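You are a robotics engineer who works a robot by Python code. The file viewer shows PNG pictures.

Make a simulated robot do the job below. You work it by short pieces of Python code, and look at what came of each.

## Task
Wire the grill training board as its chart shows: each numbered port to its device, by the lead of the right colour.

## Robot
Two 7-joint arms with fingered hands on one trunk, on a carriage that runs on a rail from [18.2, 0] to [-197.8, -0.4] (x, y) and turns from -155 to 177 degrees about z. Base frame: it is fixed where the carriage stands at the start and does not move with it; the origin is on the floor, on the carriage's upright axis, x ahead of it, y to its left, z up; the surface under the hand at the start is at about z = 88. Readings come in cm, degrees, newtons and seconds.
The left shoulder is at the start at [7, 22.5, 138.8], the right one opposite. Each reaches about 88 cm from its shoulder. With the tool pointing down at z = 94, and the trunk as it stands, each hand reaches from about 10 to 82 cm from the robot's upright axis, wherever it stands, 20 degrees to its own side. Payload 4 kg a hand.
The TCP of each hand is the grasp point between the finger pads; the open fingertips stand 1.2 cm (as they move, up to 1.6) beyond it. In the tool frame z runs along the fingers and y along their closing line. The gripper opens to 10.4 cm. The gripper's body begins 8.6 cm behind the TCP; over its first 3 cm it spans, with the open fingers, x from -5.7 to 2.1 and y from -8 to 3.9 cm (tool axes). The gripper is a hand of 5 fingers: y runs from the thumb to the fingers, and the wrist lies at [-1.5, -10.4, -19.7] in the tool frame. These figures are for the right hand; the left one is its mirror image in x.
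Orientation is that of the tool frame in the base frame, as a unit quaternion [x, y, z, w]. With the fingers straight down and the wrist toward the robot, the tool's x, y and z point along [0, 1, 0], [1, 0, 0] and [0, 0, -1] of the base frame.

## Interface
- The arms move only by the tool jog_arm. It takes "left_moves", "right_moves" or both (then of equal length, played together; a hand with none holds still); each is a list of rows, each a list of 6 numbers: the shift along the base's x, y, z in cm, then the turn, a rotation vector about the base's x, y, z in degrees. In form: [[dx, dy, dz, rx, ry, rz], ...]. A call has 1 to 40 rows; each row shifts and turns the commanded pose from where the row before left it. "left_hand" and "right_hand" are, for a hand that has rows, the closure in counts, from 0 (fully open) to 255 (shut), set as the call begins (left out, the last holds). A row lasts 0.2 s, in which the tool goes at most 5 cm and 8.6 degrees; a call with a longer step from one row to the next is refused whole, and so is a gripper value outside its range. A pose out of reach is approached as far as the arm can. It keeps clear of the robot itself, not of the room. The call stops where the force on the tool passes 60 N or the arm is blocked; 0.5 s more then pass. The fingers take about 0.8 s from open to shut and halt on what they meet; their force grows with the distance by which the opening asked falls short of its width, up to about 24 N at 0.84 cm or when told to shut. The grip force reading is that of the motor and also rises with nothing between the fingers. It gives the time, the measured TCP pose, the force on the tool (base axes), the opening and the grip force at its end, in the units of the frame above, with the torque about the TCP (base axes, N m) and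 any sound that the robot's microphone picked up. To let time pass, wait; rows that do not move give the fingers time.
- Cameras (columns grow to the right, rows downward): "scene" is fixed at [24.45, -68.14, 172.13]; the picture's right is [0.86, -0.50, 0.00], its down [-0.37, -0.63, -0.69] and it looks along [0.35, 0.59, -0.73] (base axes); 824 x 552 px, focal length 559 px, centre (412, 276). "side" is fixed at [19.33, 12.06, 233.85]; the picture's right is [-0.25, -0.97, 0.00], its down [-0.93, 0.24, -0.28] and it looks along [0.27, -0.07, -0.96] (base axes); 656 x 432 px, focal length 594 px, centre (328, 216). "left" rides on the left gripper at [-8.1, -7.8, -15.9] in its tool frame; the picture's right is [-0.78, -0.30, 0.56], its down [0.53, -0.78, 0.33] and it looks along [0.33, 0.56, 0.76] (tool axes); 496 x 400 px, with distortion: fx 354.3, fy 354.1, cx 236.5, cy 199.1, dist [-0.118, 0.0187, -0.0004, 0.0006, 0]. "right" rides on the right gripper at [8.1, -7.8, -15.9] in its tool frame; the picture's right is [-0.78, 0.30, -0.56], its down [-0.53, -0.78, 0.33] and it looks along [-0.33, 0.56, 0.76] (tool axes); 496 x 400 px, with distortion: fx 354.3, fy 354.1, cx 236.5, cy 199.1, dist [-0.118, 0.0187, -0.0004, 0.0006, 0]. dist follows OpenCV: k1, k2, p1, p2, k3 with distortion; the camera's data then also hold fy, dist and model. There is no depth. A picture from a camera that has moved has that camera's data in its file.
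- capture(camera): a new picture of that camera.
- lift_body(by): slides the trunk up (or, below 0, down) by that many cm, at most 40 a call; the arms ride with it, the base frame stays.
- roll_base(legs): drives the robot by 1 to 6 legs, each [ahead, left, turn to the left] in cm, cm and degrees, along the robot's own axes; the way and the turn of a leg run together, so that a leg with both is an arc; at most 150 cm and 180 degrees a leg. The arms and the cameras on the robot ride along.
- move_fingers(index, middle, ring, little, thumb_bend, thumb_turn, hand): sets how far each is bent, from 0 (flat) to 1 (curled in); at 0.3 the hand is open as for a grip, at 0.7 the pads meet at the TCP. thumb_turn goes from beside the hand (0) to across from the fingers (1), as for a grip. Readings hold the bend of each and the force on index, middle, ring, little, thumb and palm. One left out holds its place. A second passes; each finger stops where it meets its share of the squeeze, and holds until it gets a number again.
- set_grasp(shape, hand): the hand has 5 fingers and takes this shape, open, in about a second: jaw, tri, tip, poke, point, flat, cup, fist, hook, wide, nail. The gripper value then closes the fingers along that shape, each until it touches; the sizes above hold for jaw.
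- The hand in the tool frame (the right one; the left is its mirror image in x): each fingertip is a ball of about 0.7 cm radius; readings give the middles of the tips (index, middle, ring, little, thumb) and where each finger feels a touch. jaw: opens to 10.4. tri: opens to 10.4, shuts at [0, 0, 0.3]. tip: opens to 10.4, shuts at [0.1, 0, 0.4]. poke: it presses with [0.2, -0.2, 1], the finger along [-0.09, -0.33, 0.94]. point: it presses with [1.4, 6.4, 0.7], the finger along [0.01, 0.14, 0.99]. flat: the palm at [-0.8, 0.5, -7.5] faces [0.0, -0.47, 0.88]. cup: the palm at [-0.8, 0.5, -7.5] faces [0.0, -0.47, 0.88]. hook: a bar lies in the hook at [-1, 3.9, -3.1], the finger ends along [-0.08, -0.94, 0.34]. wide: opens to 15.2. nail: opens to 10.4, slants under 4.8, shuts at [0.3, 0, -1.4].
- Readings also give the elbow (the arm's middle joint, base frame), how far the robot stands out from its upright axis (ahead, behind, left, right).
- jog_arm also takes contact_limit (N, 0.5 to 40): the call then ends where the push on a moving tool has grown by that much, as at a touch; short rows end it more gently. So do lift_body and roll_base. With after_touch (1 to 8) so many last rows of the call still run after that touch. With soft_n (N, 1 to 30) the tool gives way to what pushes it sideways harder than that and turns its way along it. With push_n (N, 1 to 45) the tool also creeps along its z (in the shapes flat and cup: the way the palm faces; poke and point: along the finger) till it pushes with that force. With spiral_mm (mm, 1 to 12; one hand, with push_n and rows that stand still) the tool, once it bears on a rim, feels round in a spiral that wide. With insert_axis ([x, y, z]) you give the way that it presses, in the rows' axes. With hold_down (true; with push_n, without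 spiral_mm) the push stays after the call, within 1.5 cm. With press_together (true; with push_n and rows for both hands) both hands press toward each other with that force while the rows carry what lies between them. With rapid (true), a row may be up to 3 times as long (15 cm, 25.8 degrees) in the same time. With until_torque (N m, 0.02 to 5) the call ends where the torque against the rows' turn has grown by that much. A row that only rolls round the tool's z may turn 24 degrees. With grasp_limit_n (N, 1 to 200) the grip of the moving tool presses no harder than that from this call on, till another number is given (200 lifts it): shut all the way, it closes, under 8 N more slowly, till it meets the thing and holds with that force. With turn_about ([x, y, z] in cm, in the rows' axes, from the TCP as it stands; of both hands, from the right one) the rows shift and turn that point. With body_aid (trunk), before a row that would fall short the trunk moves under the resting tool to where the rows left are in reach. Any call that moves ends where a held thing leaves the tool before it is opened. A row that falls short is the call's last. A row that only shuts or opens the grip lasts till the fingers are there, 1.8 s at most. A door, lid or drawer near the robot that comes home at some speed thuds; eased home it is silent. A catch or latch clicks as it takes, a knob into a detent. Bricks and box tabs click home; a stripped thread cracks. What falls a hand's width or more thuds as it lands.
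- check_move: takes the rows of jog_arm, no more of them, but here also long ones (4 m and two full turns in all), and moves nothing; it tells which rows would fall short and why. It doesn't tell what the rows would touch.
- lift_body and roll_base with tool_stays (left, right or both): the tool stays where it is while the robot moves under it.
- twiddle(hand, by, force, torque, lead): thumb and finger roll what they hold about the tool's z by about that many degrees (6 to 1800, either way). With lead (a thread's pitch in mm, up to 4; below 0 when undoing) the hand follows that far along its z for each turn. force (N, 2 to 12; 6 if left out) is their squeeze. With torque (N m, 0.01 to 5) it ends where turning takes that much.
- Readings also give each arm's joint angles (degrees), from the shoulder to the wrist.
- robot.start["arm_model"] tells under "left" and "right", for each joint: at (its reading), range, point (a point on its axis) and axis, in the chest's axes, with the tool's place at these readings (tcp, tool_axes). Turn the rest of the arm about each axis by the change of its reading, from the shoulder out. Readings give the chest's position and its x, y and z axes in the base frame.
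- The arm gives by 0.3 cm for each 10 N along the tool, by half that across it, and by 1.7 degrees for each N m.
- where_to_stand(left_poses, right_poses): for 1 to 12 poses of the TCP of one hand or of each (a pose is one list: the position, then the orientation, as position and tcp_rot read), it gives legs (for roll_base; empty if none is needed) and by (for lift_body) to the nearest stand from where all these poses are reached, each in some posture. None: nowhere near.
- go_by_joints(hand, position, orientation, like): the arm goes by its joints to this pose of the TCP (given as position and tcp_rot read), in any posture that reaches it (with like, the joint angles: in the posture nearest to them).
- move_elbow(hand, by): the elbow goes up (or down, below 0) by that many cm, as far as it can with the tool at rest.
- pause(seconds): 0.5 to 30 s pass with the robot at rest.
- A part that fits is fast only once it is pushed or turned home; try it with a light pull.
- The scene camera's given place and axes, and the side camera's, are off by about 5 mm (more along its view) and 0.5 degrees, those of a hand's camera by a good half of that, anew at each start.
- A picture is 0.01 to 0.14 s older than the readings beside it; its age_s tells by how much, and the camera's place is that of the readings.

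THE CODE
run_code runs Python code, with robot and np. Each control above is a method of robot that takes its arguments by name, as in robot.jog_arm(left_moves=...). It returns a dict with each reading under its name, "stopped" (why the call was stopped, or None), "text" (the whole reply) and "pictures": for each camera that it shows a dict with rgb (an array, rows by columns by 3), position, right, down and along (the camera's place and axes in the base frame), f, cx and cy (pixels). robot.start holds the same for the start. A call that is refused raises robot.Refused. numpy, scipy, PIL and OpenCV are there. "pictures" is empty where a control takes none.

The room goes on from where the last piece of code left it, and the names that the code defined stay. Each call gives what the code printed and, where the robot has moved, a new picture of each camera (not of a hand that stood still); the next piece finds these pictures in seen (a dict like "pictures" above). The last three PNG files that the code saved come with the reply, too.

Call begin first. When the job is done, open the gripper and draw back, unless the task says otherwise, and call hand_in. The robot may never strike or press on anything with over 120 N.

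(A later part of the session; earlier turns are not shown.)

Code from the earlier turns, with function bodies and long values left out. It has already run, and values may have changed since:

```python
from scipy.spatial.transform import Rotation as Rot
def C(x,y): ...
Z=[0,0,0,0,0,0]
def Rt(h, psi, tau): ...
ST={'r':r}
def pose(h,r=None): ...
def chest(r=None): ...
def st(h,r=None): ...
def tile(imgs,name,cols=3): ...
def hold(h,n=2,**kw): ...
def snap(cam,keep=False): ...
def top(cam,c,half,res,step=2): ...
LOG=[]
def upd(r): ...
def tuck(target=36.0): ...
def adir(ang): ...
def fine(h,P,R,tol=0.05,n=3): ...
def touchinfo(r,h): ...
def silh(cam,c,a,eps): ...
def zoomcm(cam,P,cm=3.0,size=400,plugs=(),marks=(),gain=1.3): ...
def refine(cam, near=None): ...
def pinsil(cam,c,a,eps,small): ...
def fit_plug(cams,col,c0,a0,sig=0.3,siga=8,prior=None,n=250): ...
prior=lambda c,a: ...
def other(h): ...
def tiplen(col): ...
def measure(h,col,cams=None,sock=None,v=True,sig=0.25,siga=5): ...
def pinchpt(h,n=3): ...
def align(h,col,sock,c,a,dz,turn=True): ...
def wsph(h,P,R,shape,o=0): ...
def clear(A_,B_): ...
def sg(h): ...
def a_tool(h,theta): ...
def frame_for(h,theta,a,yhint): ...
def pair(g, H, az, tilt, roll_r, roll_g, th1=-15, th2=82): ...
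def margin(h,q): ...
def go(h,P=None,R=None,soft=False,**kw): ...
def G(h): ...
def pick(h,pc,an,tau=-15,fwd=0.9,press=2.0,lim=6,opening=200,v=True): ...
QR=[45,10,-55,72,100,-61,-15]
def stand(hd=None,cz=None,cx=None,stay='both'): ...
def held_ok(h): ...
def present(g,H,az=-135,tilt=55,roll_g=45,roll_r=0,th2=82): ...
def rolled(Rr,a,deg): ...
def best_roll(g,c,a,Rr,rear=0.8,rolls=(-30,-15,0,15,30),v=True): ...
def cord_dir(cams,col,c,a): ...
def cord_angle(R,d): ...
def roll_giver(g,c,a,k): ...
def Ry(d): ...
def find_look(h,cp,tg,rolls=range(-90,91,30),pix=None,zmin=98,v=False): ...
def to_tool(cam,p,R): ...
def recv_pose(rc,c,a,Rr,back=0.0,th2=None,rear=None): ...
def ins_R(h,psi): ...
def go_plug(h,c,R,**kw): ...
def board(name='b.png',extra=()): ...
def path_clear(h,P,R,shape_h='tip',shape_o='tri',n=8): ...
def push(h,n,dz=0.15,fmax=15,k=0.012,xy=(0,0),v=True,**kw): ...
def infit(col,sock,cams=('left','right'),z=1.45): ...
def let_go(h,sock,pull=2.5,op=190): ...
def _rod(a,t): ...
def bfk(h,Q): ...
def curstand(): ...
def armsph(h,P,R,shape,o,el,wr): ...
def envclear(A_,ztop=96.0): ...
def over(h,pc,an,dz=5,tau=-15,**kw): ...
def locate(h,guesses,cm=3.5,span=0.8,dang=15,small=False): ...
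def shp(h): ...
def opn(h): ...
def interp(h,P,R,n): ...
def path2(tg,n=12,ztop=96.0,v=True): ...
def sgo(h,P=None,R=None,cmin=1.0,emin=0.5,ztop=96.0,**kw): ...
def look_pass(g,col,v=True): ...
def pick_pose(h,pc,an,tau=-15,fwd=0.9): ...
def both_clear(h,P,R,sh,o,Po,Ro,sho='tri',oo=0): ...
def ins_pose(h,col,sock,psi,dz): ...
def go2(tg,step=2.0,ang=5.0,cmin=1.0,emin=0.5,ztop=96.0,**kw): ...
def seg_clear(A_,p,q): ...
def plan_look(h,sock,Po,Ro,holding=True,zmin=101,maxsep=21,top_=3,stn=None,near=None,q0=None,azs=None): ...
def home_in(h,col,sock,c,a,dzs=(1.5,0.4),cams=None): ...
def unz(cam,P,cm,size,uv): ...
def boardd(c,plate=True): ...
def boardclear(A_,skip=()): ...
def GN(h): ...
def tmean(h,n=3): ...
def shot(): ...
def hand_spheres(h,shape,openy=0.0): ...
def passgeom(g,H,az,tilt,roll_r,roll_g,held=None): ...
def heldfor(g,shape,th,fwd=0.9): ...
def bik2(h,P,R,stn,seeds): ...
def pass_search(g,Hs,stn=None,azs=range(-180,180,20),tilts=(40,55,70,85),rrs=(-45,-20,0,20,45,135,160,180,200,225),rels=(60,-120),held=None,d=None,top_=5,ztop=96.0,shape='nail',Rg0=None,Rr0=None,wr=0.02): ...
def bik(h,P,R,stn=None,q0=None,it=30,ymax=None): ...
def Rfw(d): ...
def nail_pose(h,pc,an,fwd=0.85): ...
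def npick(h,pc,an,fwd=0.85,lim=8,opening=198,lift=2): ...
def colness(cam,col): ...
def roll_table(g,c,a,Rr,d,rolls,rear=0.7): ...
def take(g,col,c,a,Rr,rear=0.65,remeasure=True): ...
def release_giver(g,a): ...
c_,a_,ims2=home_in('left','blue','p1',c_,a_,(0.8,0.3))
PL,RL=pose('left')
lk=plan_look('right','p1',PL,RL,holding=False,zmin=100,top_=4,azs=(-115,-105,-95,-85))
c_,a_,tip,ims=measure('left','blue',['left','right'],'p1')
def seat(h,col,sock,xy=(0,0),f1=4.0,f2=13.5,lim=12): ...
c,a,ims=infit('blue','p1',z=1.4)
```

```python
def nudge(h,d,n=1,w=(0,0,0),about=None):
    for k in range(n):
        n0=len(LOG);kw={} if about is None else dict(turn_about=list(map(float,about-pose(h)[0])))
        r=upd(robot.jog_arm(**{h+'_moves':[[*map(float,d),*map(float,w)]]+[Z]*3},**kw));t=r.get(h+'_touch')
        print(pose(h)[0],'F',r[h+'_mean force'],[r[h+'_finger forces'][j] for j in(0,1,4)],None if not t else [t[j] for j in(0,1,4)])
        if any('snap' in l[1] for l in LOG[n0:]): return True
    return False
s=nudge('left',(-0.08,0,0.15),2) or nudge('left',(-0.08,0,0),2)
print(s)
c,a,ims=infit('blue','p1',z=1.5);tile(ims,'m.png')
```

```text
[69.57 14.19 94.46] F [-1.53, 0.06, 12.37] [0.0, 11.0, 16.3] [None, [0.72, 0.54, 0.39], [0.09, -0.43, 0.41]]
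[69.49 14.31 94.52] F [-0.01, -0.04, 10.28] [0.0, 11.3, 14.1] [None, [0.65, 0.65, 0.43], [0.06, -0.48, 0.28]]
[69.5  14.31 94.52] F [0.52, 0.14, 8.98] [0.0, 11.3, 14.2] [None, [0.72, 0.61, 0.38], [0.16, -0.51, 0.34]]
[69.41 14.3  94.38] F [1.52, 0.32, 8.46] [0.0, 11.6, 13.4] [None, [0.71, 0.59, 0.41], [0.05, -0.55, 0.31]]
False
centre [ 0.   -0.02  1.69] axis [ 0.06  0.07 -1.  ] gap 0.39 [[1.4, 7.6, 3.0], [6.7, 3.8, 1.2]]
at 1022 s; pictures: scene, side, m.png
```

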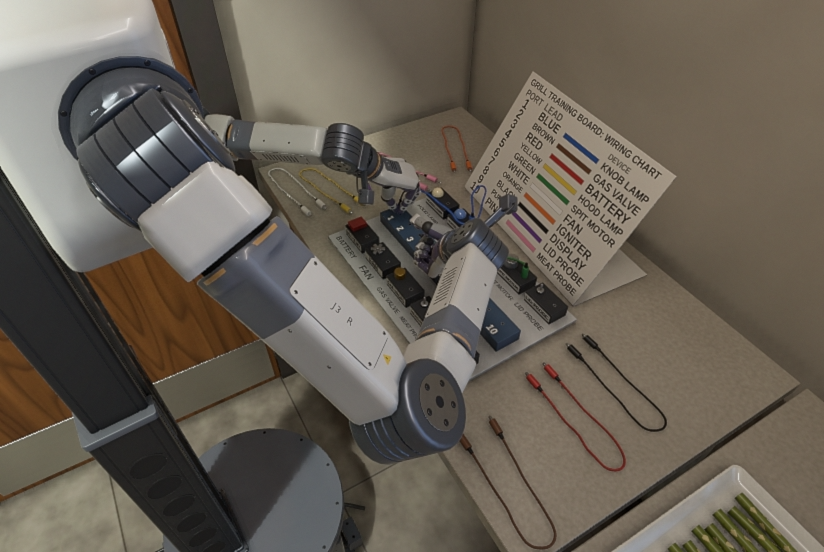

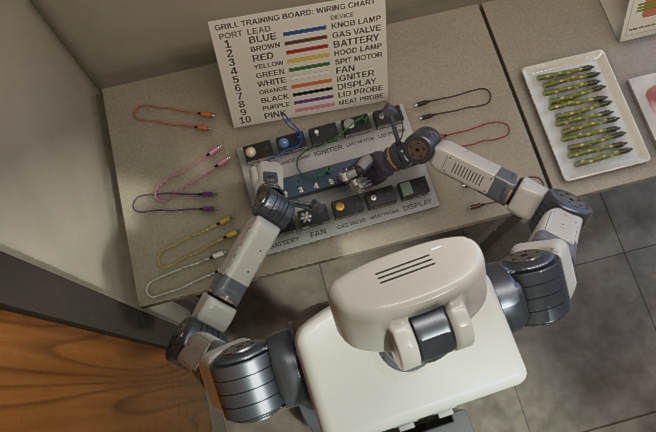

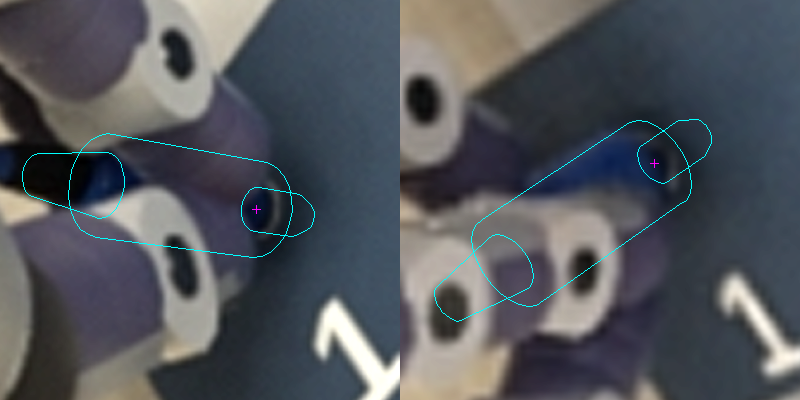

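```python
s=push('left',8,0.13,16.5,xy=(0.06,0),k=0.04)
print(s)
c,a,ims=infit('blue','p1',z=1.5);tile(ims,'m.png')
```

```text
0 [69.44 14.3  94.36] F [ 1.26  0.62 10.12] ff [0.0, 11.6, 14.0] t [None, [0.59, 0.53, 0.4], [0.11, -0.4, 0.29]]
1 [69.57 14.22 94.22] F [ 0.09 -0.34 11.19] ff [0.0, 11.8, 14.5] t [None, [0.75, 0.65, 0.45], [0.11, -0.52, 0.31]]
  >> heard: snap
2 [69.46 14.2  93.97] F [0.37 0.05 8.87] ff [0.0, 11.6, 14.1] t [None, [0.68, 0.56, 0.36], [0.04, -0.57, 0.42]]
True
centre [ 0.01 -0.07  1.27] axis [ 0.04  0.   -1.  ] gap -0.03 [[-0.1, 1.5, 2.9], [6.2, 1.5, 1.3]]
at 1025 s; pictures: scene, left, side, m.png
```

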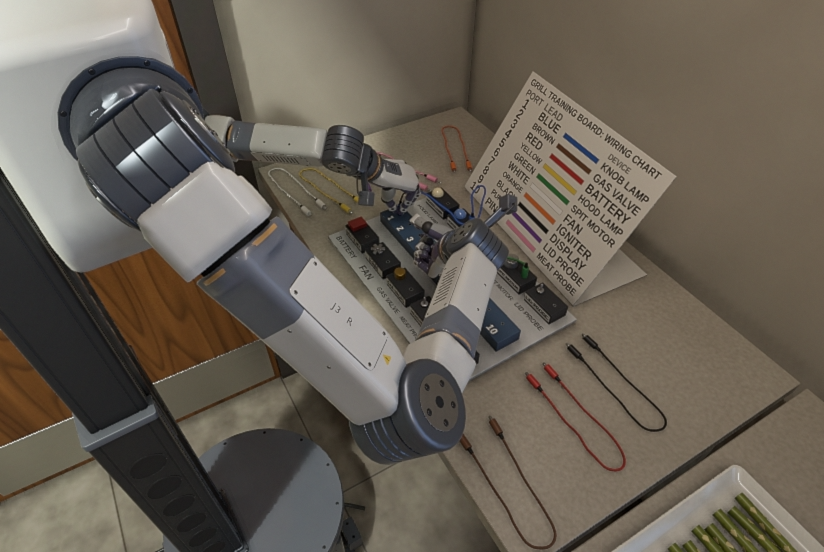

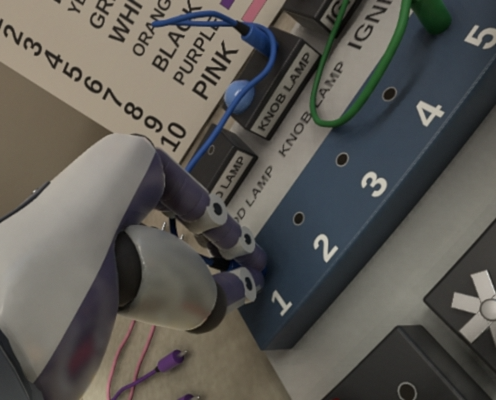

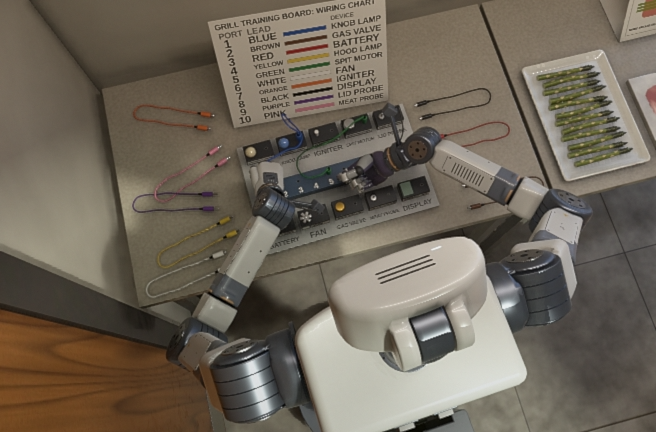

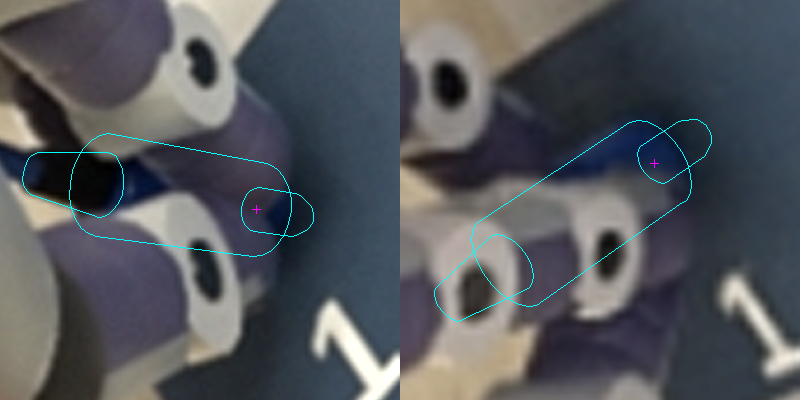

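```python
def push(h,n,dz=0.15,fmax=15,k=0.06,xy=(0,0),v=True,**kw):
    F=np.zeros(3);snapd=False
    for i in range(n):
        d=np.clip(k*F[:2],-0.1,0.1)*(np.abs(F[:2])>0.75)+(np.array(xy) if i==0 else 0)
        n0=len(LOG)
        r=upd(robot.jog_arm(**{h+'_moves':[[float(d[0]),float(d[1]),-dz,0,0,0],Z,Z,Z]},**kw));kw={}
        F=np.array(r[h+'_mean force']);t=r.get(h+'_touch')
        if v: print(i,pose(h)[0],'F',F,'ff',[r[h+'_finger forces'][j] for j in(0,1,4)],'ty',None if not t else [t[j] and t[j][1] for j in(0,1,4)])
        if any('snap' in l[1] for l in LOG[n0:]): snapd=True;break
        if F[2]>fmax or r['stopped'] or not t or t[4] is None: break
    return snapd
print(let_go('left','p1'))
c,a,ims=infit('blue','p1',z=1.3)
upd(robot.jog_arm(left_moves=[[0,0,1,0,0,0]]*8,contact_limit=4))
sgo('right',[58,-22,112],Rfw(20)@Rt('right',10,0))
tile(ims+[top(snap('left'),(72,8,92),(14,14),0.07,4),top(snap('scene'),(72,8,92),(14,14),0.07,4)],'m.png',2)
```

```text
pull [0.03, -0.18, -3.93] rose 0.15 gf 12.3
open 2.75 [0.0, 0.0, 0.0, 0.1, 0.1, 0.0]
  >> stopped in row 8 (left hand): the force on the tool changed by as much as was asked; the commanded pose now lies on the row's line, as far along as the tool got
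[69.36 14.24 97.57] stopped in row 8 (left hand): the force on the tool changed by as much as was asked; the commanded pose now lies on the row's line, as far along as the tool got
True
centre [0.11 0.02 1.13] axis [-0.04  0.02 -1.  ] gap -0.17 [[15.1, 1.3, 2.9], [19.9, 0.7, 3.3]]
  >> stopped in row 2 (left hand): the force on the tool changed by as much as was asked; the commanded pose now lies on the row's line, as far along as the tool got
path: hands 8.4 (end 23.2) | right marg -4 ely -41 env [10.4  2.4 22.5 57.9]
right hand would fall short: row 13, 14 (row 13: joint 4 at its end (1 is at the shoulder); short by 1.2 cm and 6.0 degrees; the last pose is in reach with the trunk moved by -35.0 cm; with body_aid the robot looks for a place from which the rows are in reach)
Traceback (most recent call last):
  File "code152", line 16, in <module>
    sgo('right',[58,-22,112],Rfw(20)@Rt('right',10,0))
    ~~~^^^^^^^^^^^^^^^^^^^^^^^^^^^^^^^^^^^^^^^^^^^^^^^
  File "code102", line 23, in sgo
    return go(h,P,R,**kw)
  File "code48", line 4, in go
    r=_go(h,P,R,**kw)
  File "code19", line 34, in go
    print(c['text'].split('\n')[0]);raise RuntimeError('would fall short')
                                    ^^^^^^^^^^^^^^^^^^^^^^^^^^^^^^^^^^^^^^
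RuntimeError: would fall short
at 1036 s; pictures: scene, left, side
```

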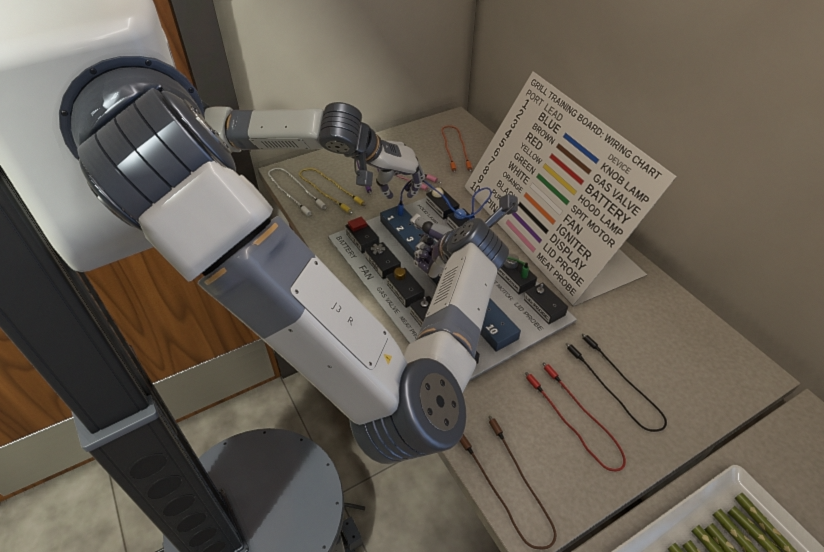

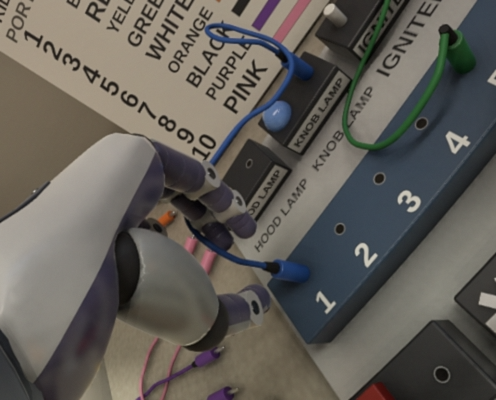

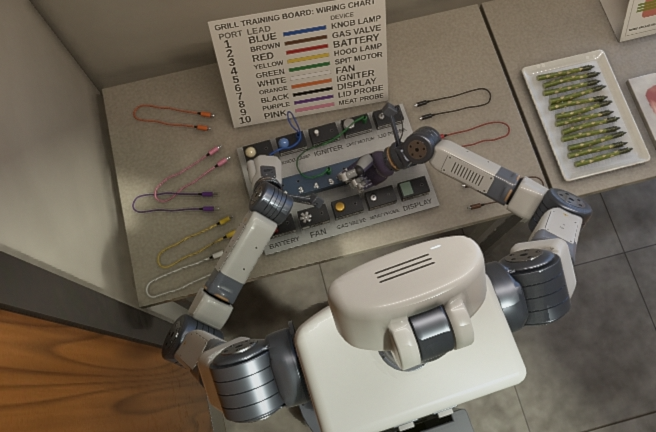

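```python
r=hold('left',3);st('left');print(touchinfo(r,'left'),r['left_moment'])
p,R=pose('left');tile([zoomcm(snap(n),p,9,450) for n in('right','scene')],'m.png')
```

```text
left p [69.45 14.35 98.27] z [ 0.1   0.21 -0.97] y [ 0.97 -0.25  0.05] F [-0.9, -0.6, -2.4] w 2.69 gf 0.1 q [19.0, 23.4, -45.4, 104.2, -0.2, -71.0, 28.1] elb [34.16, 36.07, 113.38] stop: None
{'left_mean force': [-0.3, -0.45, -1.79], 'left_finger forces': [0.0, 0.1, 0.0, 0.0, 0.0, 0.0]} [-0.01, 0.07, -0.03]
at 1037 s; pictures: scene, side, m.png
```

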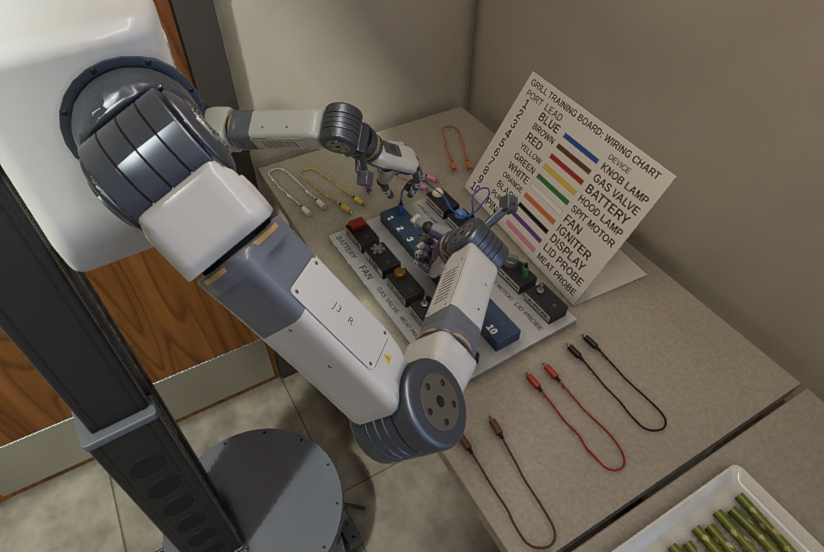

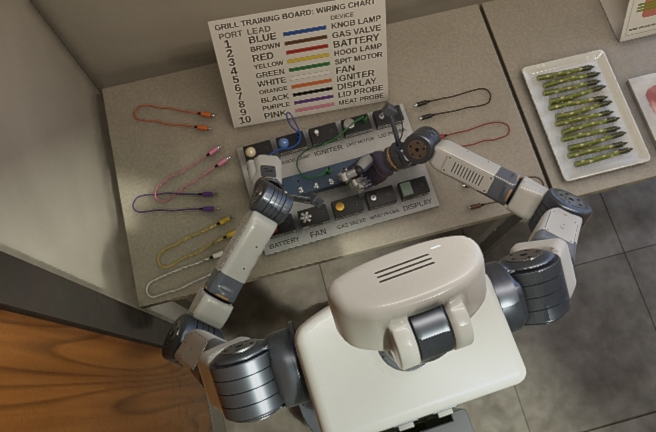

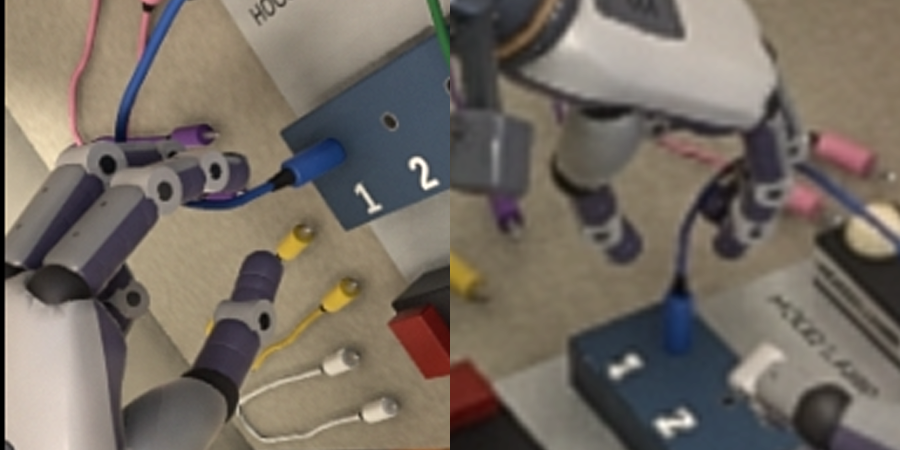

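```python
sgo('right',pose('right')[0]+[-1,-12,3],None)
r=upd(robot.jog_arm(left_moves=[[0.1,-0.5,-0.05,0,0,0]]*5+[Z]*2,left_hand=150));print(touchinfo(r,'left'))
r=upd(robot.jog_arm(left_moves=[[0,-0.1,0.7,0,0,0]]*9+[Z]*2,contact_limit=4));print(touchinfo(r,'left'));st('left')
c,a,ims=infit('blue','p1',z=1.3)
tile(ims+[top(snap('left'),(74,8,92),(14,14),0.07,4),top(snap('scene'),(74,8,92),(14,14),0.07,4)],'m.png',2)
```

```text
path: hands 8.3 (end 17.9) | right marg 46 ely -41 env [10.4  2.4 22.5 57.9]
right p [ 62.98 -13.41 105.56] z [-0.22  0.97 -0.1 ] y [ 0.35 -0.02 -0.94] F [-0.7, -0.9, -0.3] w 2.28 gf 0.0 q [17.5, 54.4, -39.4, 98.6, 101.4, -56.6, 80.4] elb [35.2, -48.5, 123.54] stop: None
{'left_mean force': [0.4, -0.67, 0.45], 'left_finger forces': [0.2, 0.0, 0.0, 0.0, 0.1, 0.0]}
{'left_mean force': [0.07, 0.44, 0.28], 'left_finger forces': [0.0, 0.0, 0.1, 0.2, 0.0, 0.0]}
left p [ 69.78  10.96 104.42] z [ 0.11  0.21 -0.97] y [ 0.97 -0.26  0.05] F [0.3, 0.7, -0.2] w 4.32 gf 0.0 q [23.7, 18.2, -45.1, 108.9, 0.2, -82.4, 26.1] elb [37.19, 32.97, 113.7] stop: None
centre [0.1  0.   1.16] axis [-0.05  0.03 -1.  ] gap -0.14 [[15.1, 1.5, 2.4], [21.6, 0.4, 3.4]]
at 1043 s; pictures: scene, right, left, side, m.png
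```

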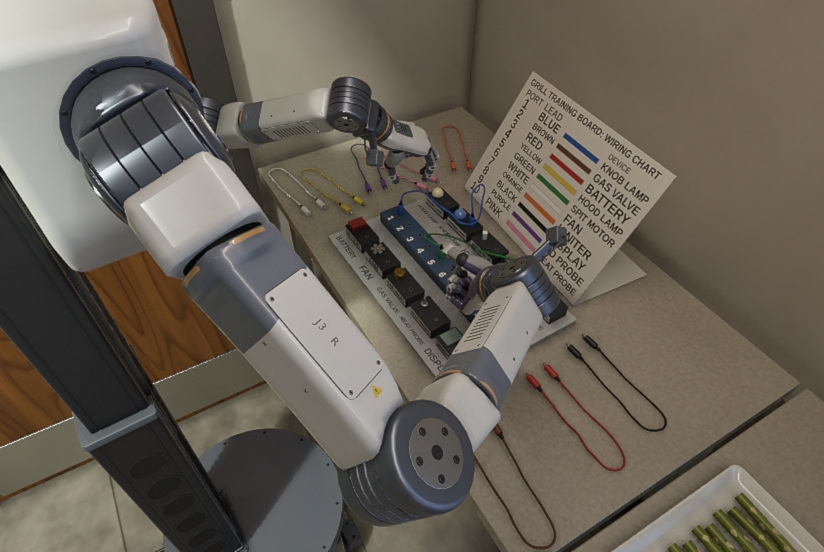

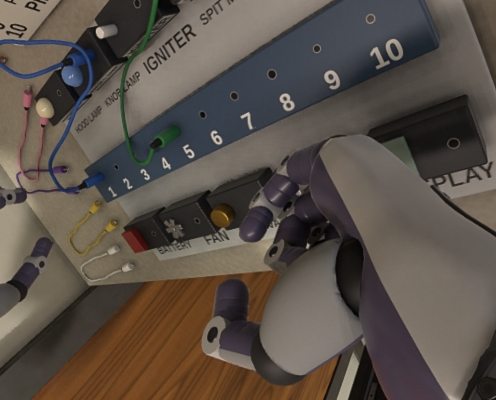

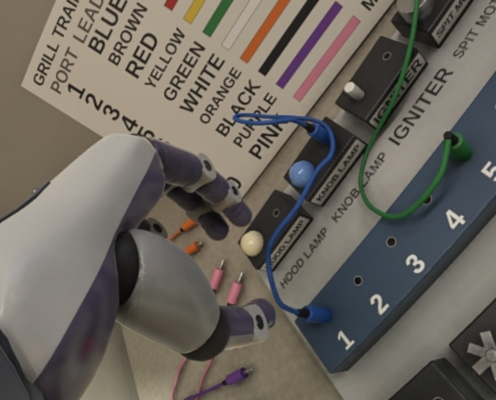

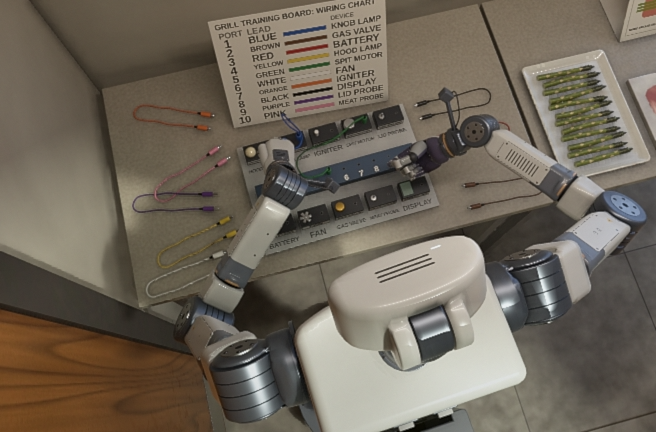

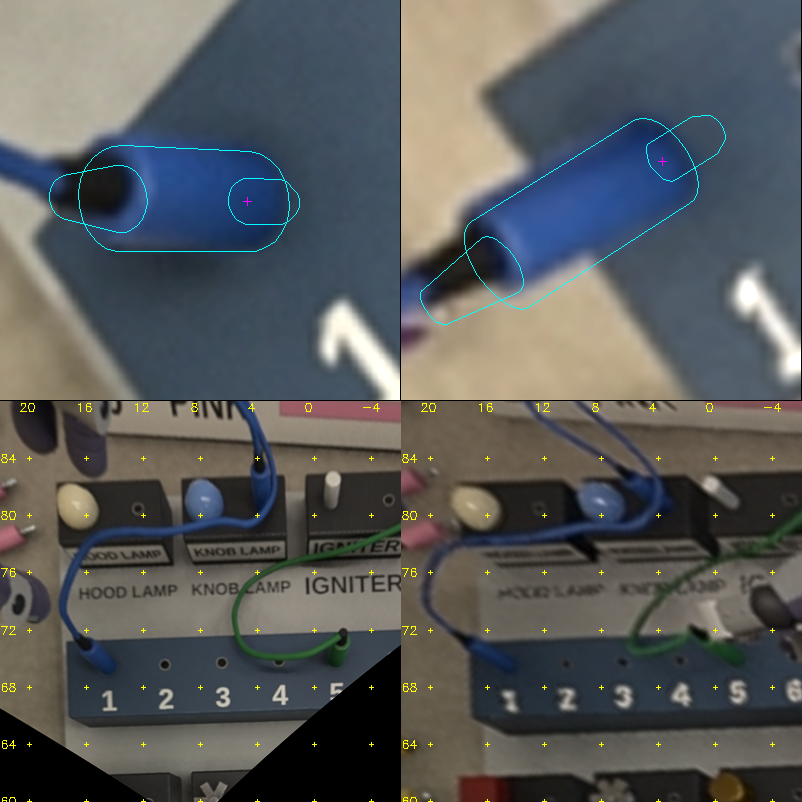

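```python
PLG={'orange':[(92,27.6,-115),(95.5,26,-115)],'pink':[(81.1,24.4,-68),(84.8,26,-68)],'purple':[(69.5,30.4,-104),(73.4,29.9,-104)],'yellow':[(61.5,26.2,-76),(65.4,27,-76)],'white':[(53,30,-80),(57.2,30.4,-80)],
     'red':[(69.7,-32.6,90),(73.7,-32.6,90)],'brown':[(53.3,-35.8,88),(58.6,-36.2,84)],'black':[(80.1,-31.3,90),(84.1,-31.2,90)]}
for col,L in PLG.items():
    h='right' if L[0][1]>0 else 'left';Ps=[nail_pose(h,[x,y,88.6],an) for x,y,an in L];row=[]
    for hd in(5,15,25,35,45,55):
        for cz in(118,125,133):
            o=bik(h,[p[0] for p in Ps]+[p[0]+[0,0,6] for p in Ps],[p[1] for p in Ps]*2,(17.6,cz,hd*sg(h)),[45,5,-60,70,10,-85,60],it=40)
            if o['err'].max()<0.1 and o['marg'].min()>8: row.append('%d/%d:%.0f(z%.0f)'%(hd,cz,o['marg'].min(),o['el'][:,2].min()))
    print(col,h,' '.join(row))
for th in(0,-15):
    pass_search('left',[(80,22,101)],(17.6,133,0),held=heldfor('left','nail',th),rels=(-132,22),top_=3)
```

```text
orange right 35/118:20(z107) 45/118:12(z103) 45/125:19(z108) 45/133:11(z115) 55/125:14(z106) 55/133:24(z112)
pink right 15/118:18(z102) 15/125:16(z107) 25/118:28(z100) 25/125:31(z105) 25/133:28(z111) 35/118:25(z100) 35/125:32(z104) 35/133:42(z110) 45/118:23(z100) 45/125:31(z105) 45/133:40(z110) 55/118:25(z103) 55/125:32(z107) 55/133:42(z113)
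purple right 25/133:14(z110) 35/133:10(z107)
yellow right 5/118:9(z100) 5/125:9(z103) 15/118:9(z98) 15/125:14(z101) 15/133:19(z106) 25/125:9(z99) 25/133:19(z105) 35/133:15(z105) 45/133:12(z105) 55/133:10(z106)
white right 15/133:10(z106) 25/133:10(z104)
red left 25/118:9(z101) 25/125:15(z105) 25/133:15(z111) 35/125:9(z102) 35/133:18(z108) 45/133:14(z107) 55/133:11(z107)
brown left 
black left 25/118:18(z103) 25/125:16(z108) 35/118:14(z100) 35/125:21(z105) 35/133:28(z111) 45/118:10(z100) 45/125:16(z104) 45/133:26(z109) 55/125:14(z104) 55/133:23(z109)
22.4 (array([ 80.,  22., 101.]), -120, 55, 20, -2) marg 13 env 4.1 ley 37 cord -29 far 1.2 rot 152 65 [  63.   27.  -53.   38.  105. -102. -155.] [ 57.  -3. -61.  51.  83. -37.  -9.]
24.2 (array([ 80.,  22., 101.]), -120, 70, 20, -2) marg 10 env 4.0 ley 34 cord -25 far 1.2 rot 151 78 [  70.   22.  -65.   31.  104. -105. -148.] [ 53.  -6. -49.  42. 100. -41. -27.]
25.7 (array([ 80.,  22., 101.]), -140, 40, 0, -22) marg 7 env 4.6 ley 35 cord 0 far 1.2 rot 145 55 [  60.   23.  -39.   23.  111. -107. -165.] [ 70. -14. -70.  33.  82. -52.  -7.]
17.1 (array([ 80.,  22., 101.]), -120, 70, 20, -2) marg 13 env 4.0 ley 37 cord -25 far 2.1 rot 152 78 [  63.   28.  -53.   39.  106. -102. -154.] [ 53.  -6. -49.  42. 100. -41. -27.]
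19.6 (array([ 80.,  22., 101.]), -120, 85, 20, -2) marg 10 env 3.2 ley 34 cord -22 far 2.1 rot 150 90 [  70.   23.  -65.   32.  104. -105. -147.] [ 52. -12. -36.  26. 112. -50. -43.]
20.0 (array([ 80.,  22., 101.]), -140, 40, 0, -22) marg 9 env 4.6 ley 37 cord 0 far 2.1 rot 145 55 [ 66.  29. -98.  24.  -5. 100.  -4.] [ 70. -14. -70.  33.  82. -52.  -7.]
at 1043 s; pictures: none, as the robot has not moved
```

```python
QX=[45,5,-60,70,10,-85,60];QI=[35,22,-58,105,3,-88,45]
def stand_for(req,cxs=(17.6,11,4),czs=(125,131,137,143),hds=range(-45,46,10),top_=4,v=True,cap=30):
    # req: list of (hand,P,R[,seed])
    S_=np.array([(cx,cz,hd) for cx in cxs for cz in czs for hd in hds],float);M=[];cur=np.array(curstand())
    for rq in req:
        h,P,R=rq[:3];o=bik2(h,np.tile(P,(len(S_),1)),np.tile(R,(len(S_),1,1)),tuple(S_.T),[rq[3]] if len(rq)>3 else [QX,QI,QR])
        m=np.where(o['err']<0.1,o['marg'],-50.)
        if h=='left': m=m-4*np.maximum(0,o['el'][:,1]-38.5)
        m=m-5*np.maximum(0,np.where(o['el'][:,0]>38,100.5,0)-o['el'][:,2]);M.append(m)
    M=np.array(M);sc=np.minimum(M.min(0),cap)+0.05*np.minimum(M,40).mean(0)-0.02*np.abs(S_-cur).sum(1);k=np.argsort(-sc)
    if v:
        for i in k[:top_]: print(S_[i],M[:,i].round())
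    return S_[k[0]]
def restand(cx=None,cz=None,hd=None,stay='both'):
    for it in range(12):
        x,y,h0=ST['r']['robot x, y, heading'];c=chest()[0];moved=False
        dh=0 if hd is None or abs(hd-h0)<1.5 else float(np.clip(hd-h0,-12,12));dx=0 if cx is None or abs(cx-x)<1 else float(np.clip(cx-x,-7,7))
        dz=0 if cz is None or abs(cz-c[2])<1.2 else float(np.clip(cz-c[2],-8,8))
        if dx:
            r=upd(robot.roll_base(legs=[[dx*np.cos(np.radians(h0)),-dx*np.sin(np.radians(h0)),0]],tool_stays=stay));moved=True
            if r['left_elbow'][1]>38.5: tuck()
        if dh:
            r=upd(robot.roll_base(legs=[[0,0,dh]],tool_stays=stay));moved=True
            if r['left_elbow'][1]>38.5: tuck()
        if dz:
            r=upd(robot.lift_body(by=dz,tool_stays=stay));moved=True
            if r['left_elbow'][1]>38.5: tuck()
        if not moved or r['stopped']: break
    r=ST['r'];print('stand',np.round(curstand(),1),'elbows',r['left_elbow'],r['right_elbow'])
for col,L in PLG.items():
    h='right' if L[0][1]>0 else 'left';Ps=[nail_pose(h,[x,y,88.6],an) for x,y,an in L];print(col)
    stand_for([(h,p[0]+[0,0,dz],p[1],QX) for p in Ps for dz in(0,6)],top_=2)
hn=heldfor('right','nail',190)
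for hd in(15,25):
    print(hd);pass_search('right',[(78,25,99),(74,26,99)],(17.6,133,hd),azs=range(-140,-39,20),tilts=(45,60,75),rrs=(-15,0,15,30),rels=(-128,),held=hn,d=[0.2,0.7,-0.7],top_=3)
```

```text
orange
[ 17.6 131.   45. ] [35. 26. 24. 32.]
[ 17.6 125.   45. ] [26. 19. 32. 24.]
pink
[ 17.6 143.   35. ] [40. 44. 34. 40.]
[ 17.6 137.   35. ] [44. 47. 40. 44.]
purple
[  4. 137.  45.] [36. 27. 36. 33.]
[ 11. 143.  45.] [33. 27. 33. 32.]
yellow
[ 11. 143.  35.] [37. 36. 36. 39.]
[  4. 143.  35.] [37. 41. 34. 39.]
white
[  4. 143.  45.] [39. 30. 41. 34.]
[  4. 143.  35.] [30. 33. 29. 33.]
red
[ 11. 143. -45.] [34. 36. 33. 38.]
[  4. 137. -45.] [38. 36. 36. 40.]
brown
[  4. 143. -45.] [29. 28. 30. 35.]
[ 11. 143. -45.] [26. 21. 29. 29.]
black
[ 17.6 143.  -45. ] [36. 40. 34. 40.]
[ 17.6 137.  -45. ] [40. 31. 40. 36.]
15
2.4 (array([74., 26., 99.]), -80, 75, 30, 158) marg 30 env 2.5 ley 36 cord -8 far 3.1 rot 35 74 [ 62.   7. -71.  66.  57. -64.  66.] [ 18.  18.  -9.  80.  93. -49. -31.]
2.4 (array([74., 26., 99.]), -60, 75, 30, 158) marg 27 env 3.4 ley 38 cord 3 far 3.1 rot 45 74 [ 65.   4. -71.  54.  72. -63.  36.] [  9.  23. -18.  95.  66. -20.   2.]
2.8 (array([74., 26., 99.]), -60, 60, 30, 158) marg 29 env 2.4 ley 35 cord 1 far 3.1 rot 56 59 [ 60.   6. -64.  51.  84. -58.  24.] [ 11.  18. -14. 101.  39. -38.  14.]
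25
2.4 (array([74., 26., 99.]), -80, 75, 30, 158) marg 31 env 2.5 ley 34 cord -8 far 3.1 rot 35 74 [ 57.  22. -66.  79.  54. -66.  73.] [ 26.   8. -15.  70.  90. -53. -34.]
2.4 (array([78., 25., 99.]), -60, 75, 30, 158) marg 33 env 2.8 ley 34 cord 3 far 3.1 rot 45 74 [ 63.  18. -66.  60.  73. -64.  35.] [ 24.  10. -28.  79.  71. -23.  -9.]
2.4 (array([74., 26., 99.]), -60, 75, 30, 158) marg 37 env 3.4 ley 35 cord 3 far 3.1 rot 45 74 [ 61.  20. -68.  69.  69. -64.  44.] [ 17.  14. -25.  87.  69. -25.  -7.]
at 1043 s; pictures: none, as the robot has not moved
```

```python
def wait_search(h,obst,Ps,Rs=None,stn=None,oshape='nail',costf=None,top_=3,cmin=4.0,ztop=96.0,q0=None):
    o=other(h);p0,R0=pose(h)
    Rs=Rs if Rs is not None else [R0]+[Rfw(f)@Rt(h,psi,tau) for f in(0,30,60) for psi in(-20,10,40) for tau in(-30,0)]
    k=bik2(o,[x[0] for x in obst],[x[1] for x in obst],stn,[QX,QI,QR]);B_=[armsph(o,x[0],x[1],oshape,1.0,k['el'][i],k['wr'][i]) for i,x in enumerate(obst)]
    B_=(np.concatenate([b[0] for b in B_]),np.concatenate([b[1] for b in B_]))
    L=[(np.array(P,float),R) for P in Ps for R in Rs];k=bik(h,[l[0] for l in L],[l[1] for l in L],stn,q0,it=45);out=[]
    for i,(P,R) in enumerate(L):
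        if k['err'][i]>0.1 or k['marg'][i]<10 or (h=='left' and k['el'][i][1]>39.3): continue
        A_=armsph(h,P,R,'tri',0.5,k['el'][i],k['wr'][i]);ec=min(envclear(A_,ztop))
        if ec<2.2: continue
        cl=clear(A_,B_)
        if cl<cmin-1.5: continue
        cost=0.2*max(0,28-k['marg'][i])+2*max(0,cmin-cl)+0.03*np.degrees(Rot.from_matrix(R@R0.T).magnitude())+(costf(P,R) if costf else 0.1*np.linalg.norm(P-p0))
        out.append((cost,P,R,k['marg'][i],ec,cl,k['q'][i],k['el'][i]))
    out.sort(key=lambda x:x[0])
    for x in out[:top_]: print('%.1f'%x[0],x[1],'z',x[2][:,2].round(2),'marg %.0f env %.1f clr %.1f'%x[3:6],x[6].round(),x[7].round())
    return out
def gridP(xs,ys,zs): return [(x,y,z) for x in xs for y in ys for z in zs]
STN=(17.6,135,27)
obst=[(p[0]+[0,0,dz],p[1]) for p in[nail_pose('right',[x,y,88.6],an) for x,y,an in PLG['pink']] for dz in(0,7)]
w=wait_search('left',obst,gridP((50,56,62,68),(28,34,40),(100,106,112,118)),stn=STN,cmin=6)
```

```text
3.0 [ 62.  40. 106.] z [ 0.11  0.21 -0.97] marg 28 env 7.2 clr 8.0 [ 26.  16. -16. 110.  27. -87. -20.] [ 24.  38. 106.]
3.0 [ 62.  40. 100.] z [ 0.11  0.21 -0.97] marg 39 env 7.3 clr 8.0 [ 21.  18. -19. 105.  26. -76. -21.] [ 21.  38. 105.]
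3.2 [ 56.  34. 100.] z [ 0.  0. -1.] marg 28 env 7.2 clr 9.2 [ 16.  21. -20. 116.  33. -84.  -5.] [ 18.  38. 105.]
at 1043 s; pictures: none, as the robot has not moved
```

```python
sgo('left',[66,32,105],None)
sgo('right',[72,2,108],Rfw(15)@Rt('right',25,0))
restand(*STN)
sgo('left',[62,38,104],None,left_hand=183)
P,R=nail_pose('right',[83,25.2,88.6],-68)
sgo('right',P+[0,0,14],R)
sgo('right',P+[0,-1,6.5],R,right_hand=198)
L,ims=locate('right',PLG['pink'],small=True);tile(ims,'m.png')
```

```text
path: hands 16.4 (end 36.9) | left marg 26 ely 39 env [15.2  7.2 20.3  6.7]
left p [ 66.    31.94 104.98] z [ 0.11  0.21 -0.97] y [ 0.97 -0.25  0.05] F [-0.5, 0.2, -0.4] w 4.32 gf 0.0 q [1.2, 28.6, -6.0, 118.0, 19.3, -72.6, -3.6] elb [25.14, 39.08, 112.96] stop: None
path: hands 12.7 (end 12.7) | right marg 33 ely -35 env [13.4  5.4 22.2 47.7]
right p [ 72.07   1.97 108.12] z [ 0.26  0.   -0.97] y [0.87 0.43 0.23] F [0.7, 0.3, 0.0] w 2.28 gf 0.1 q [50.5, 28.2, -76.8, 109.3, 10.0, -70.0, 58.2] elb [51.0, -34.92, 123.8] stop: None
stand [ 17.6 135.1  26.9] elbows [27.67, 36.54, 107.13] [59.45, -35.8, 123.09]
path: hands 12.6 (end 19.4) | left marg 31 ely 38 env [14.8 13.7 26.1  7.2]
left p [ 62.14  37.89 104.13] z [ 0.1   0.21 -0.97] y [ 0.97 -0.25  0.05] F [-0.9, -0.8, -0.3] w 2.91 gf 0.1 q [25.5, 19.3, -22.7, 110.0, 26.7, -82.4, -13.9] elb [23.03, 39.64, 106.6] stop: None
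path: hands 8.9 (end 8.9) | right marg 10 ely -12 env [14.   7.   8.5 25. ]
right p [ 83.67  24.21 101.43] z [ 0.  0. -1.] y [0.93 0.38 0.  ] F [0.0, -0.1, -0.2] w 2.28 gf 0.1 q [60.9, 17.9, -65.3, 72.2, 29.3, -71.9, 55.4] elb [63.89, -11.47, 119.45] stop: None
path: hands 7.6 (end 7.6) | right marg 40 ely -11 env [ 6.5  1.7  4.7 25. ]
right p [83.56 23.15 93.78] z [-0. -0. -1.] y [ 0.93  0.37 -0.  ] F [-0.7, 0.1, -0.2] w 2.28 gf 0.0 q [55.6, 17.3, -68.1, 66.5, 25.4, -63.3, 57.9] elb [62.36, -11.56, 117.09] stop: None
plug [80.92 24.47 88.6 ] -68.3 249
plug [84.62 25.9  88.6 ] -66.8 236
at 1065 s; pictures: scene, right, left, side, m.png
```

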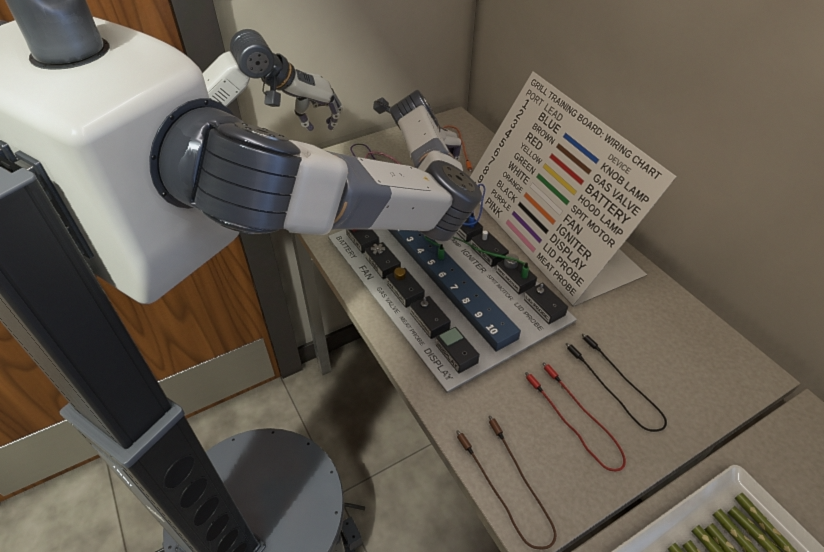

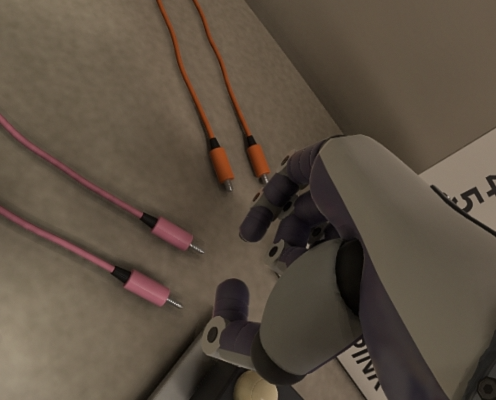

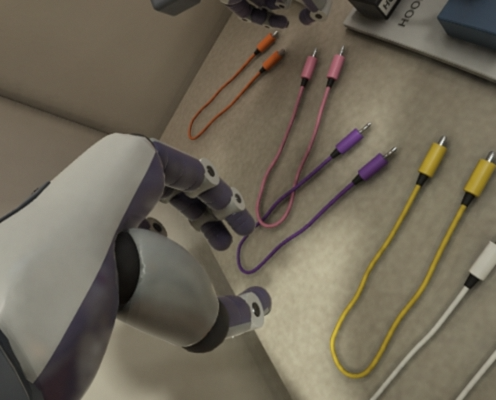

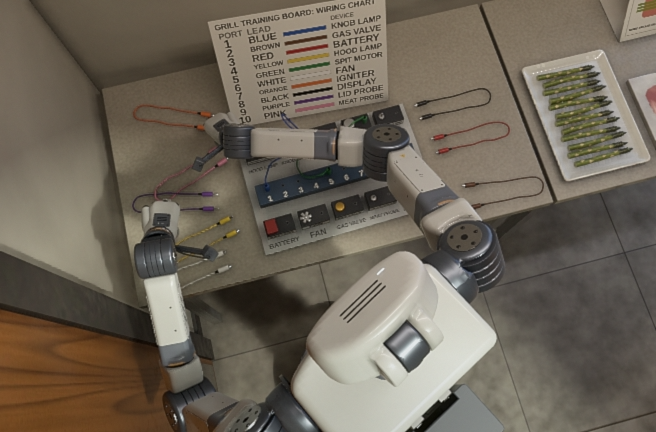

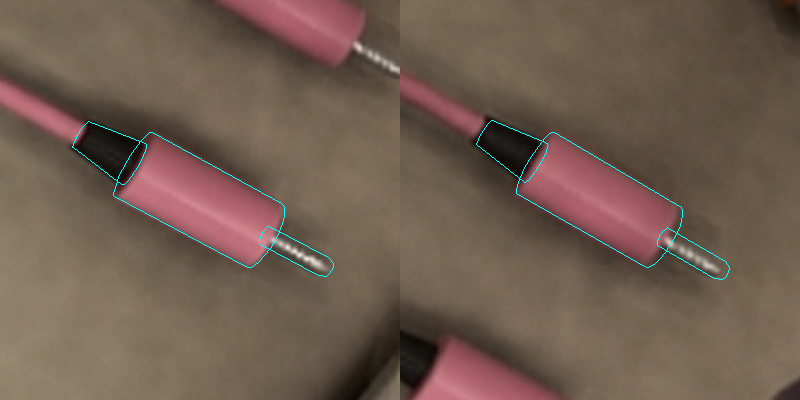

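```python
def spread(h,pc,an,dist):
    P,R=nail_pose(h,pc,an,0.0);y=R[:,1]*np.sign(dist)
    go(h,P+[0,0,2.5]+0.3*y,R,step=2,v=False,**{h+'_hand':203});fine(h,P+[0,0,1.5]+0.3*y,R)
    r=upd(robot.jog_arm(**{h+'_moves':[[0,0,-0.35,0,0,0]]*2+[Z,Z]}));print('straddle',pose(h)[0]-P,touchinfo(r,h))
    n=int(round((abs(dist)+0.25)/0.3))
    r=upd(robot.jog_arm(**{h+'_moves':[[*map(float,0.3*y[:2]),-0.12 if k<3 else 0,0,0,0] for k in range(n)]+[Z,Z]},contact_limit=5));print('rolled',pose(h)[0]-P,touchinfo(r,h))
    go(h,pose(h)[0]-0.35*y+[0,0,0.6],R,step=0.4,v=False);go(h,pose(h)[0]+[0,0,3.5]+adir(an)*1.5,R,step=1.5,v=False)
    return pc+y*abs(dist)
for (c0,an0) in L:
    P,R=nail_pose('right',c0,an0,1.0);print(boardclear(wsph('right',P,R,'nail',1.0),skip=['table']))
cA=spread('right',*L[1],1.7)
L,ims=locate('right',[(*cA[:2],L[1][1]),(*L[0][0][:2],L[0][1])],small=True);tile(ims,'m.png')
hn=heldfor('right','nail',188)
pass_search('right',[(82,30,98),(79,31,98),(76,31,98),(82,27,99)],azs=range(-120,-19,20),tilts=(50,62,75),rrs=(0,15,30,45),rels=(-126,),held=hn,d=[-0.3,0.7,-0.6],top_=6);
```

```text
[('plate', 0.66), ('hood', 0.7)]
[('plate', 1.75), ('hood_f', 3.42)]
straddle [0.29 0.13 0.88] {'right_mean force': [0.02, -0.09, 0.45], 'right_finger forces': [0.0, 0.0, 0.1, 0.0, 0.3, 0.0]}
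rolled [1.91 0.9  0.35] {'right_mean force': [-0.01, -0.29, 0.8], 'right_finger forces': [0.1, 0.0, 0.0, 0.0, 0.1, 0.0]}
plug [85.73 26.22 88.6 ] -62.0 248
plug [81.11 24.34 88.6 ] -68.7 284
2.3 (array([79., 31., 98.]), -60, 62, 30, 156) marg 29 env 6.5 ley 36 cord -22 far 3.0 rot 54 61 [ 63.   6. -60.  31.  86. -58.  14.] [ 30.   9. -26.  70.  63. -31. -11.]
2.3 (array([76., 31., 98.]), -60, 62, 30, 156) marg 34 env 6.4 ley 36 cord -22 far 3.0 rot 54 61 [ 59.  11. -62.  46.  82. -57.  24.] [ 25.  12. -25.  78.  60. -32.  -8.]
2.3 (array([82., 27., 99.]), -60, 62, 30, 156) marg 29 env 3.6 ley 38 cord -22 far 3.0 rot 54 61 [ 64.  10. -58.  31.  88. -62.  10.] [ 38.  12. -44.  67.  59. -21.   7.]
2.4 (array([79., 31., 98.]), -60, 75, 30, 156) marg 28 env 7.2 ley 35 cord -19 far 3.0 rot 45 74 [ 66.   5. -67.  35.  75. -61.  25.] [ 29.   8. -23.  63.  94. -28. -35.]
2.4 (array([76., 31., 98.]), -60, 75, 30, 156) marg 32 env 7.2 ley 35 cord -19 far 3.0 rot 45 74 [ 64.   9. -69.  48.  72. -62.  35.] [ 24.  12. -23.  71.  91. -28. -30.]
2.4 (array([82., 27., 99.]), -60, 75, 30, 156) marg 30 env 4.8 ley 35 cord -19 far 3.0 rot 45 74 [ 67.  10. -65.  36.  77. -63.  21.] [ 33.   7. -33.  60.  96. -21. -32.]
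at 1072 s; pictures: scene, right, side, m.png
```

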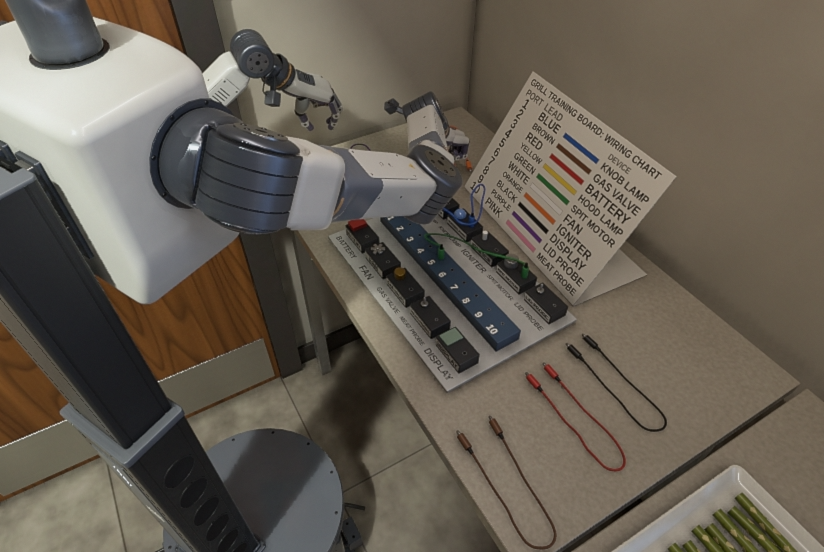

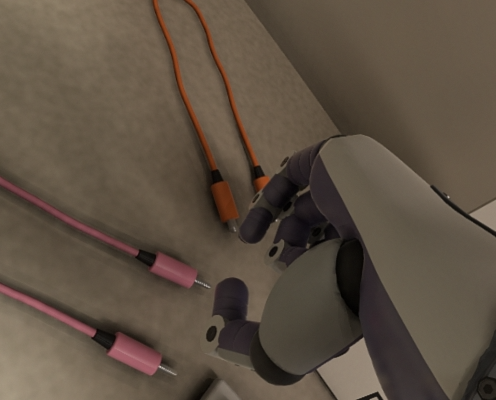

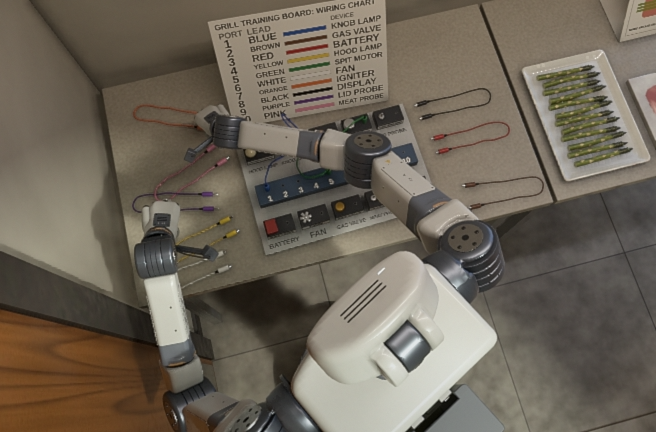

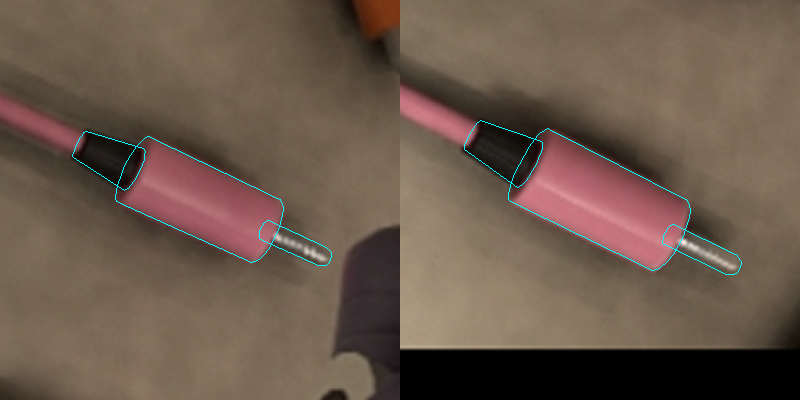

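```python
cA,anA=L[1];cB,anB=L[0]
im=npick('right',(cA+np.array([80.92,24.47,88.6]))/2,anA,fwd=0.95,lim=16);tile([im],'m.png')
```

```text
low [0.09 0.12 0.4 ] {'right_mean force': [-0.12, 0.09, -0.22], 'right_finger forces': [0.0, 0.0, 0.1, 0.0, 0.1, 0.0]}
down [0.09 0.18 0.05] {'right_mean force': [0.39, -0.01, 0.8], 'right_finger forces': [2.6, 0.1, 0.0, 0.0, 0.1, 0.0], 'right_touch': [[0.57, 1.45, -0.66], None, None, None, None]}
shut [-0.04  0.1   0.02] 0.76 4.8 {'right_mean force': [0.91, 0.11, 3.03], 'right_finger forces': [6.6, 0.1, 0.1, 0.0, 6.5, 0.0], 'right_touch': [[0.49, 0.36, -1.25], None, None, None, [0.3, -1.01, -1.41]]}
lifted 0.34 16.3 {'right_mean force': [0.11, 0.01, 0.05], 'right_finger forces': [16.6, 0.0, 0.0, 0.0, 16.2, 0.0], 'right_touch': [[0.44, 0.31, -1.28], None, None, None, [0.36, -0.88, -1.41]]} (array([ 1.11, -0.18, -1.33]), array([-1.,  0.,  0.]))
at 1082 s; pictures: scene, right, side, m.png
```

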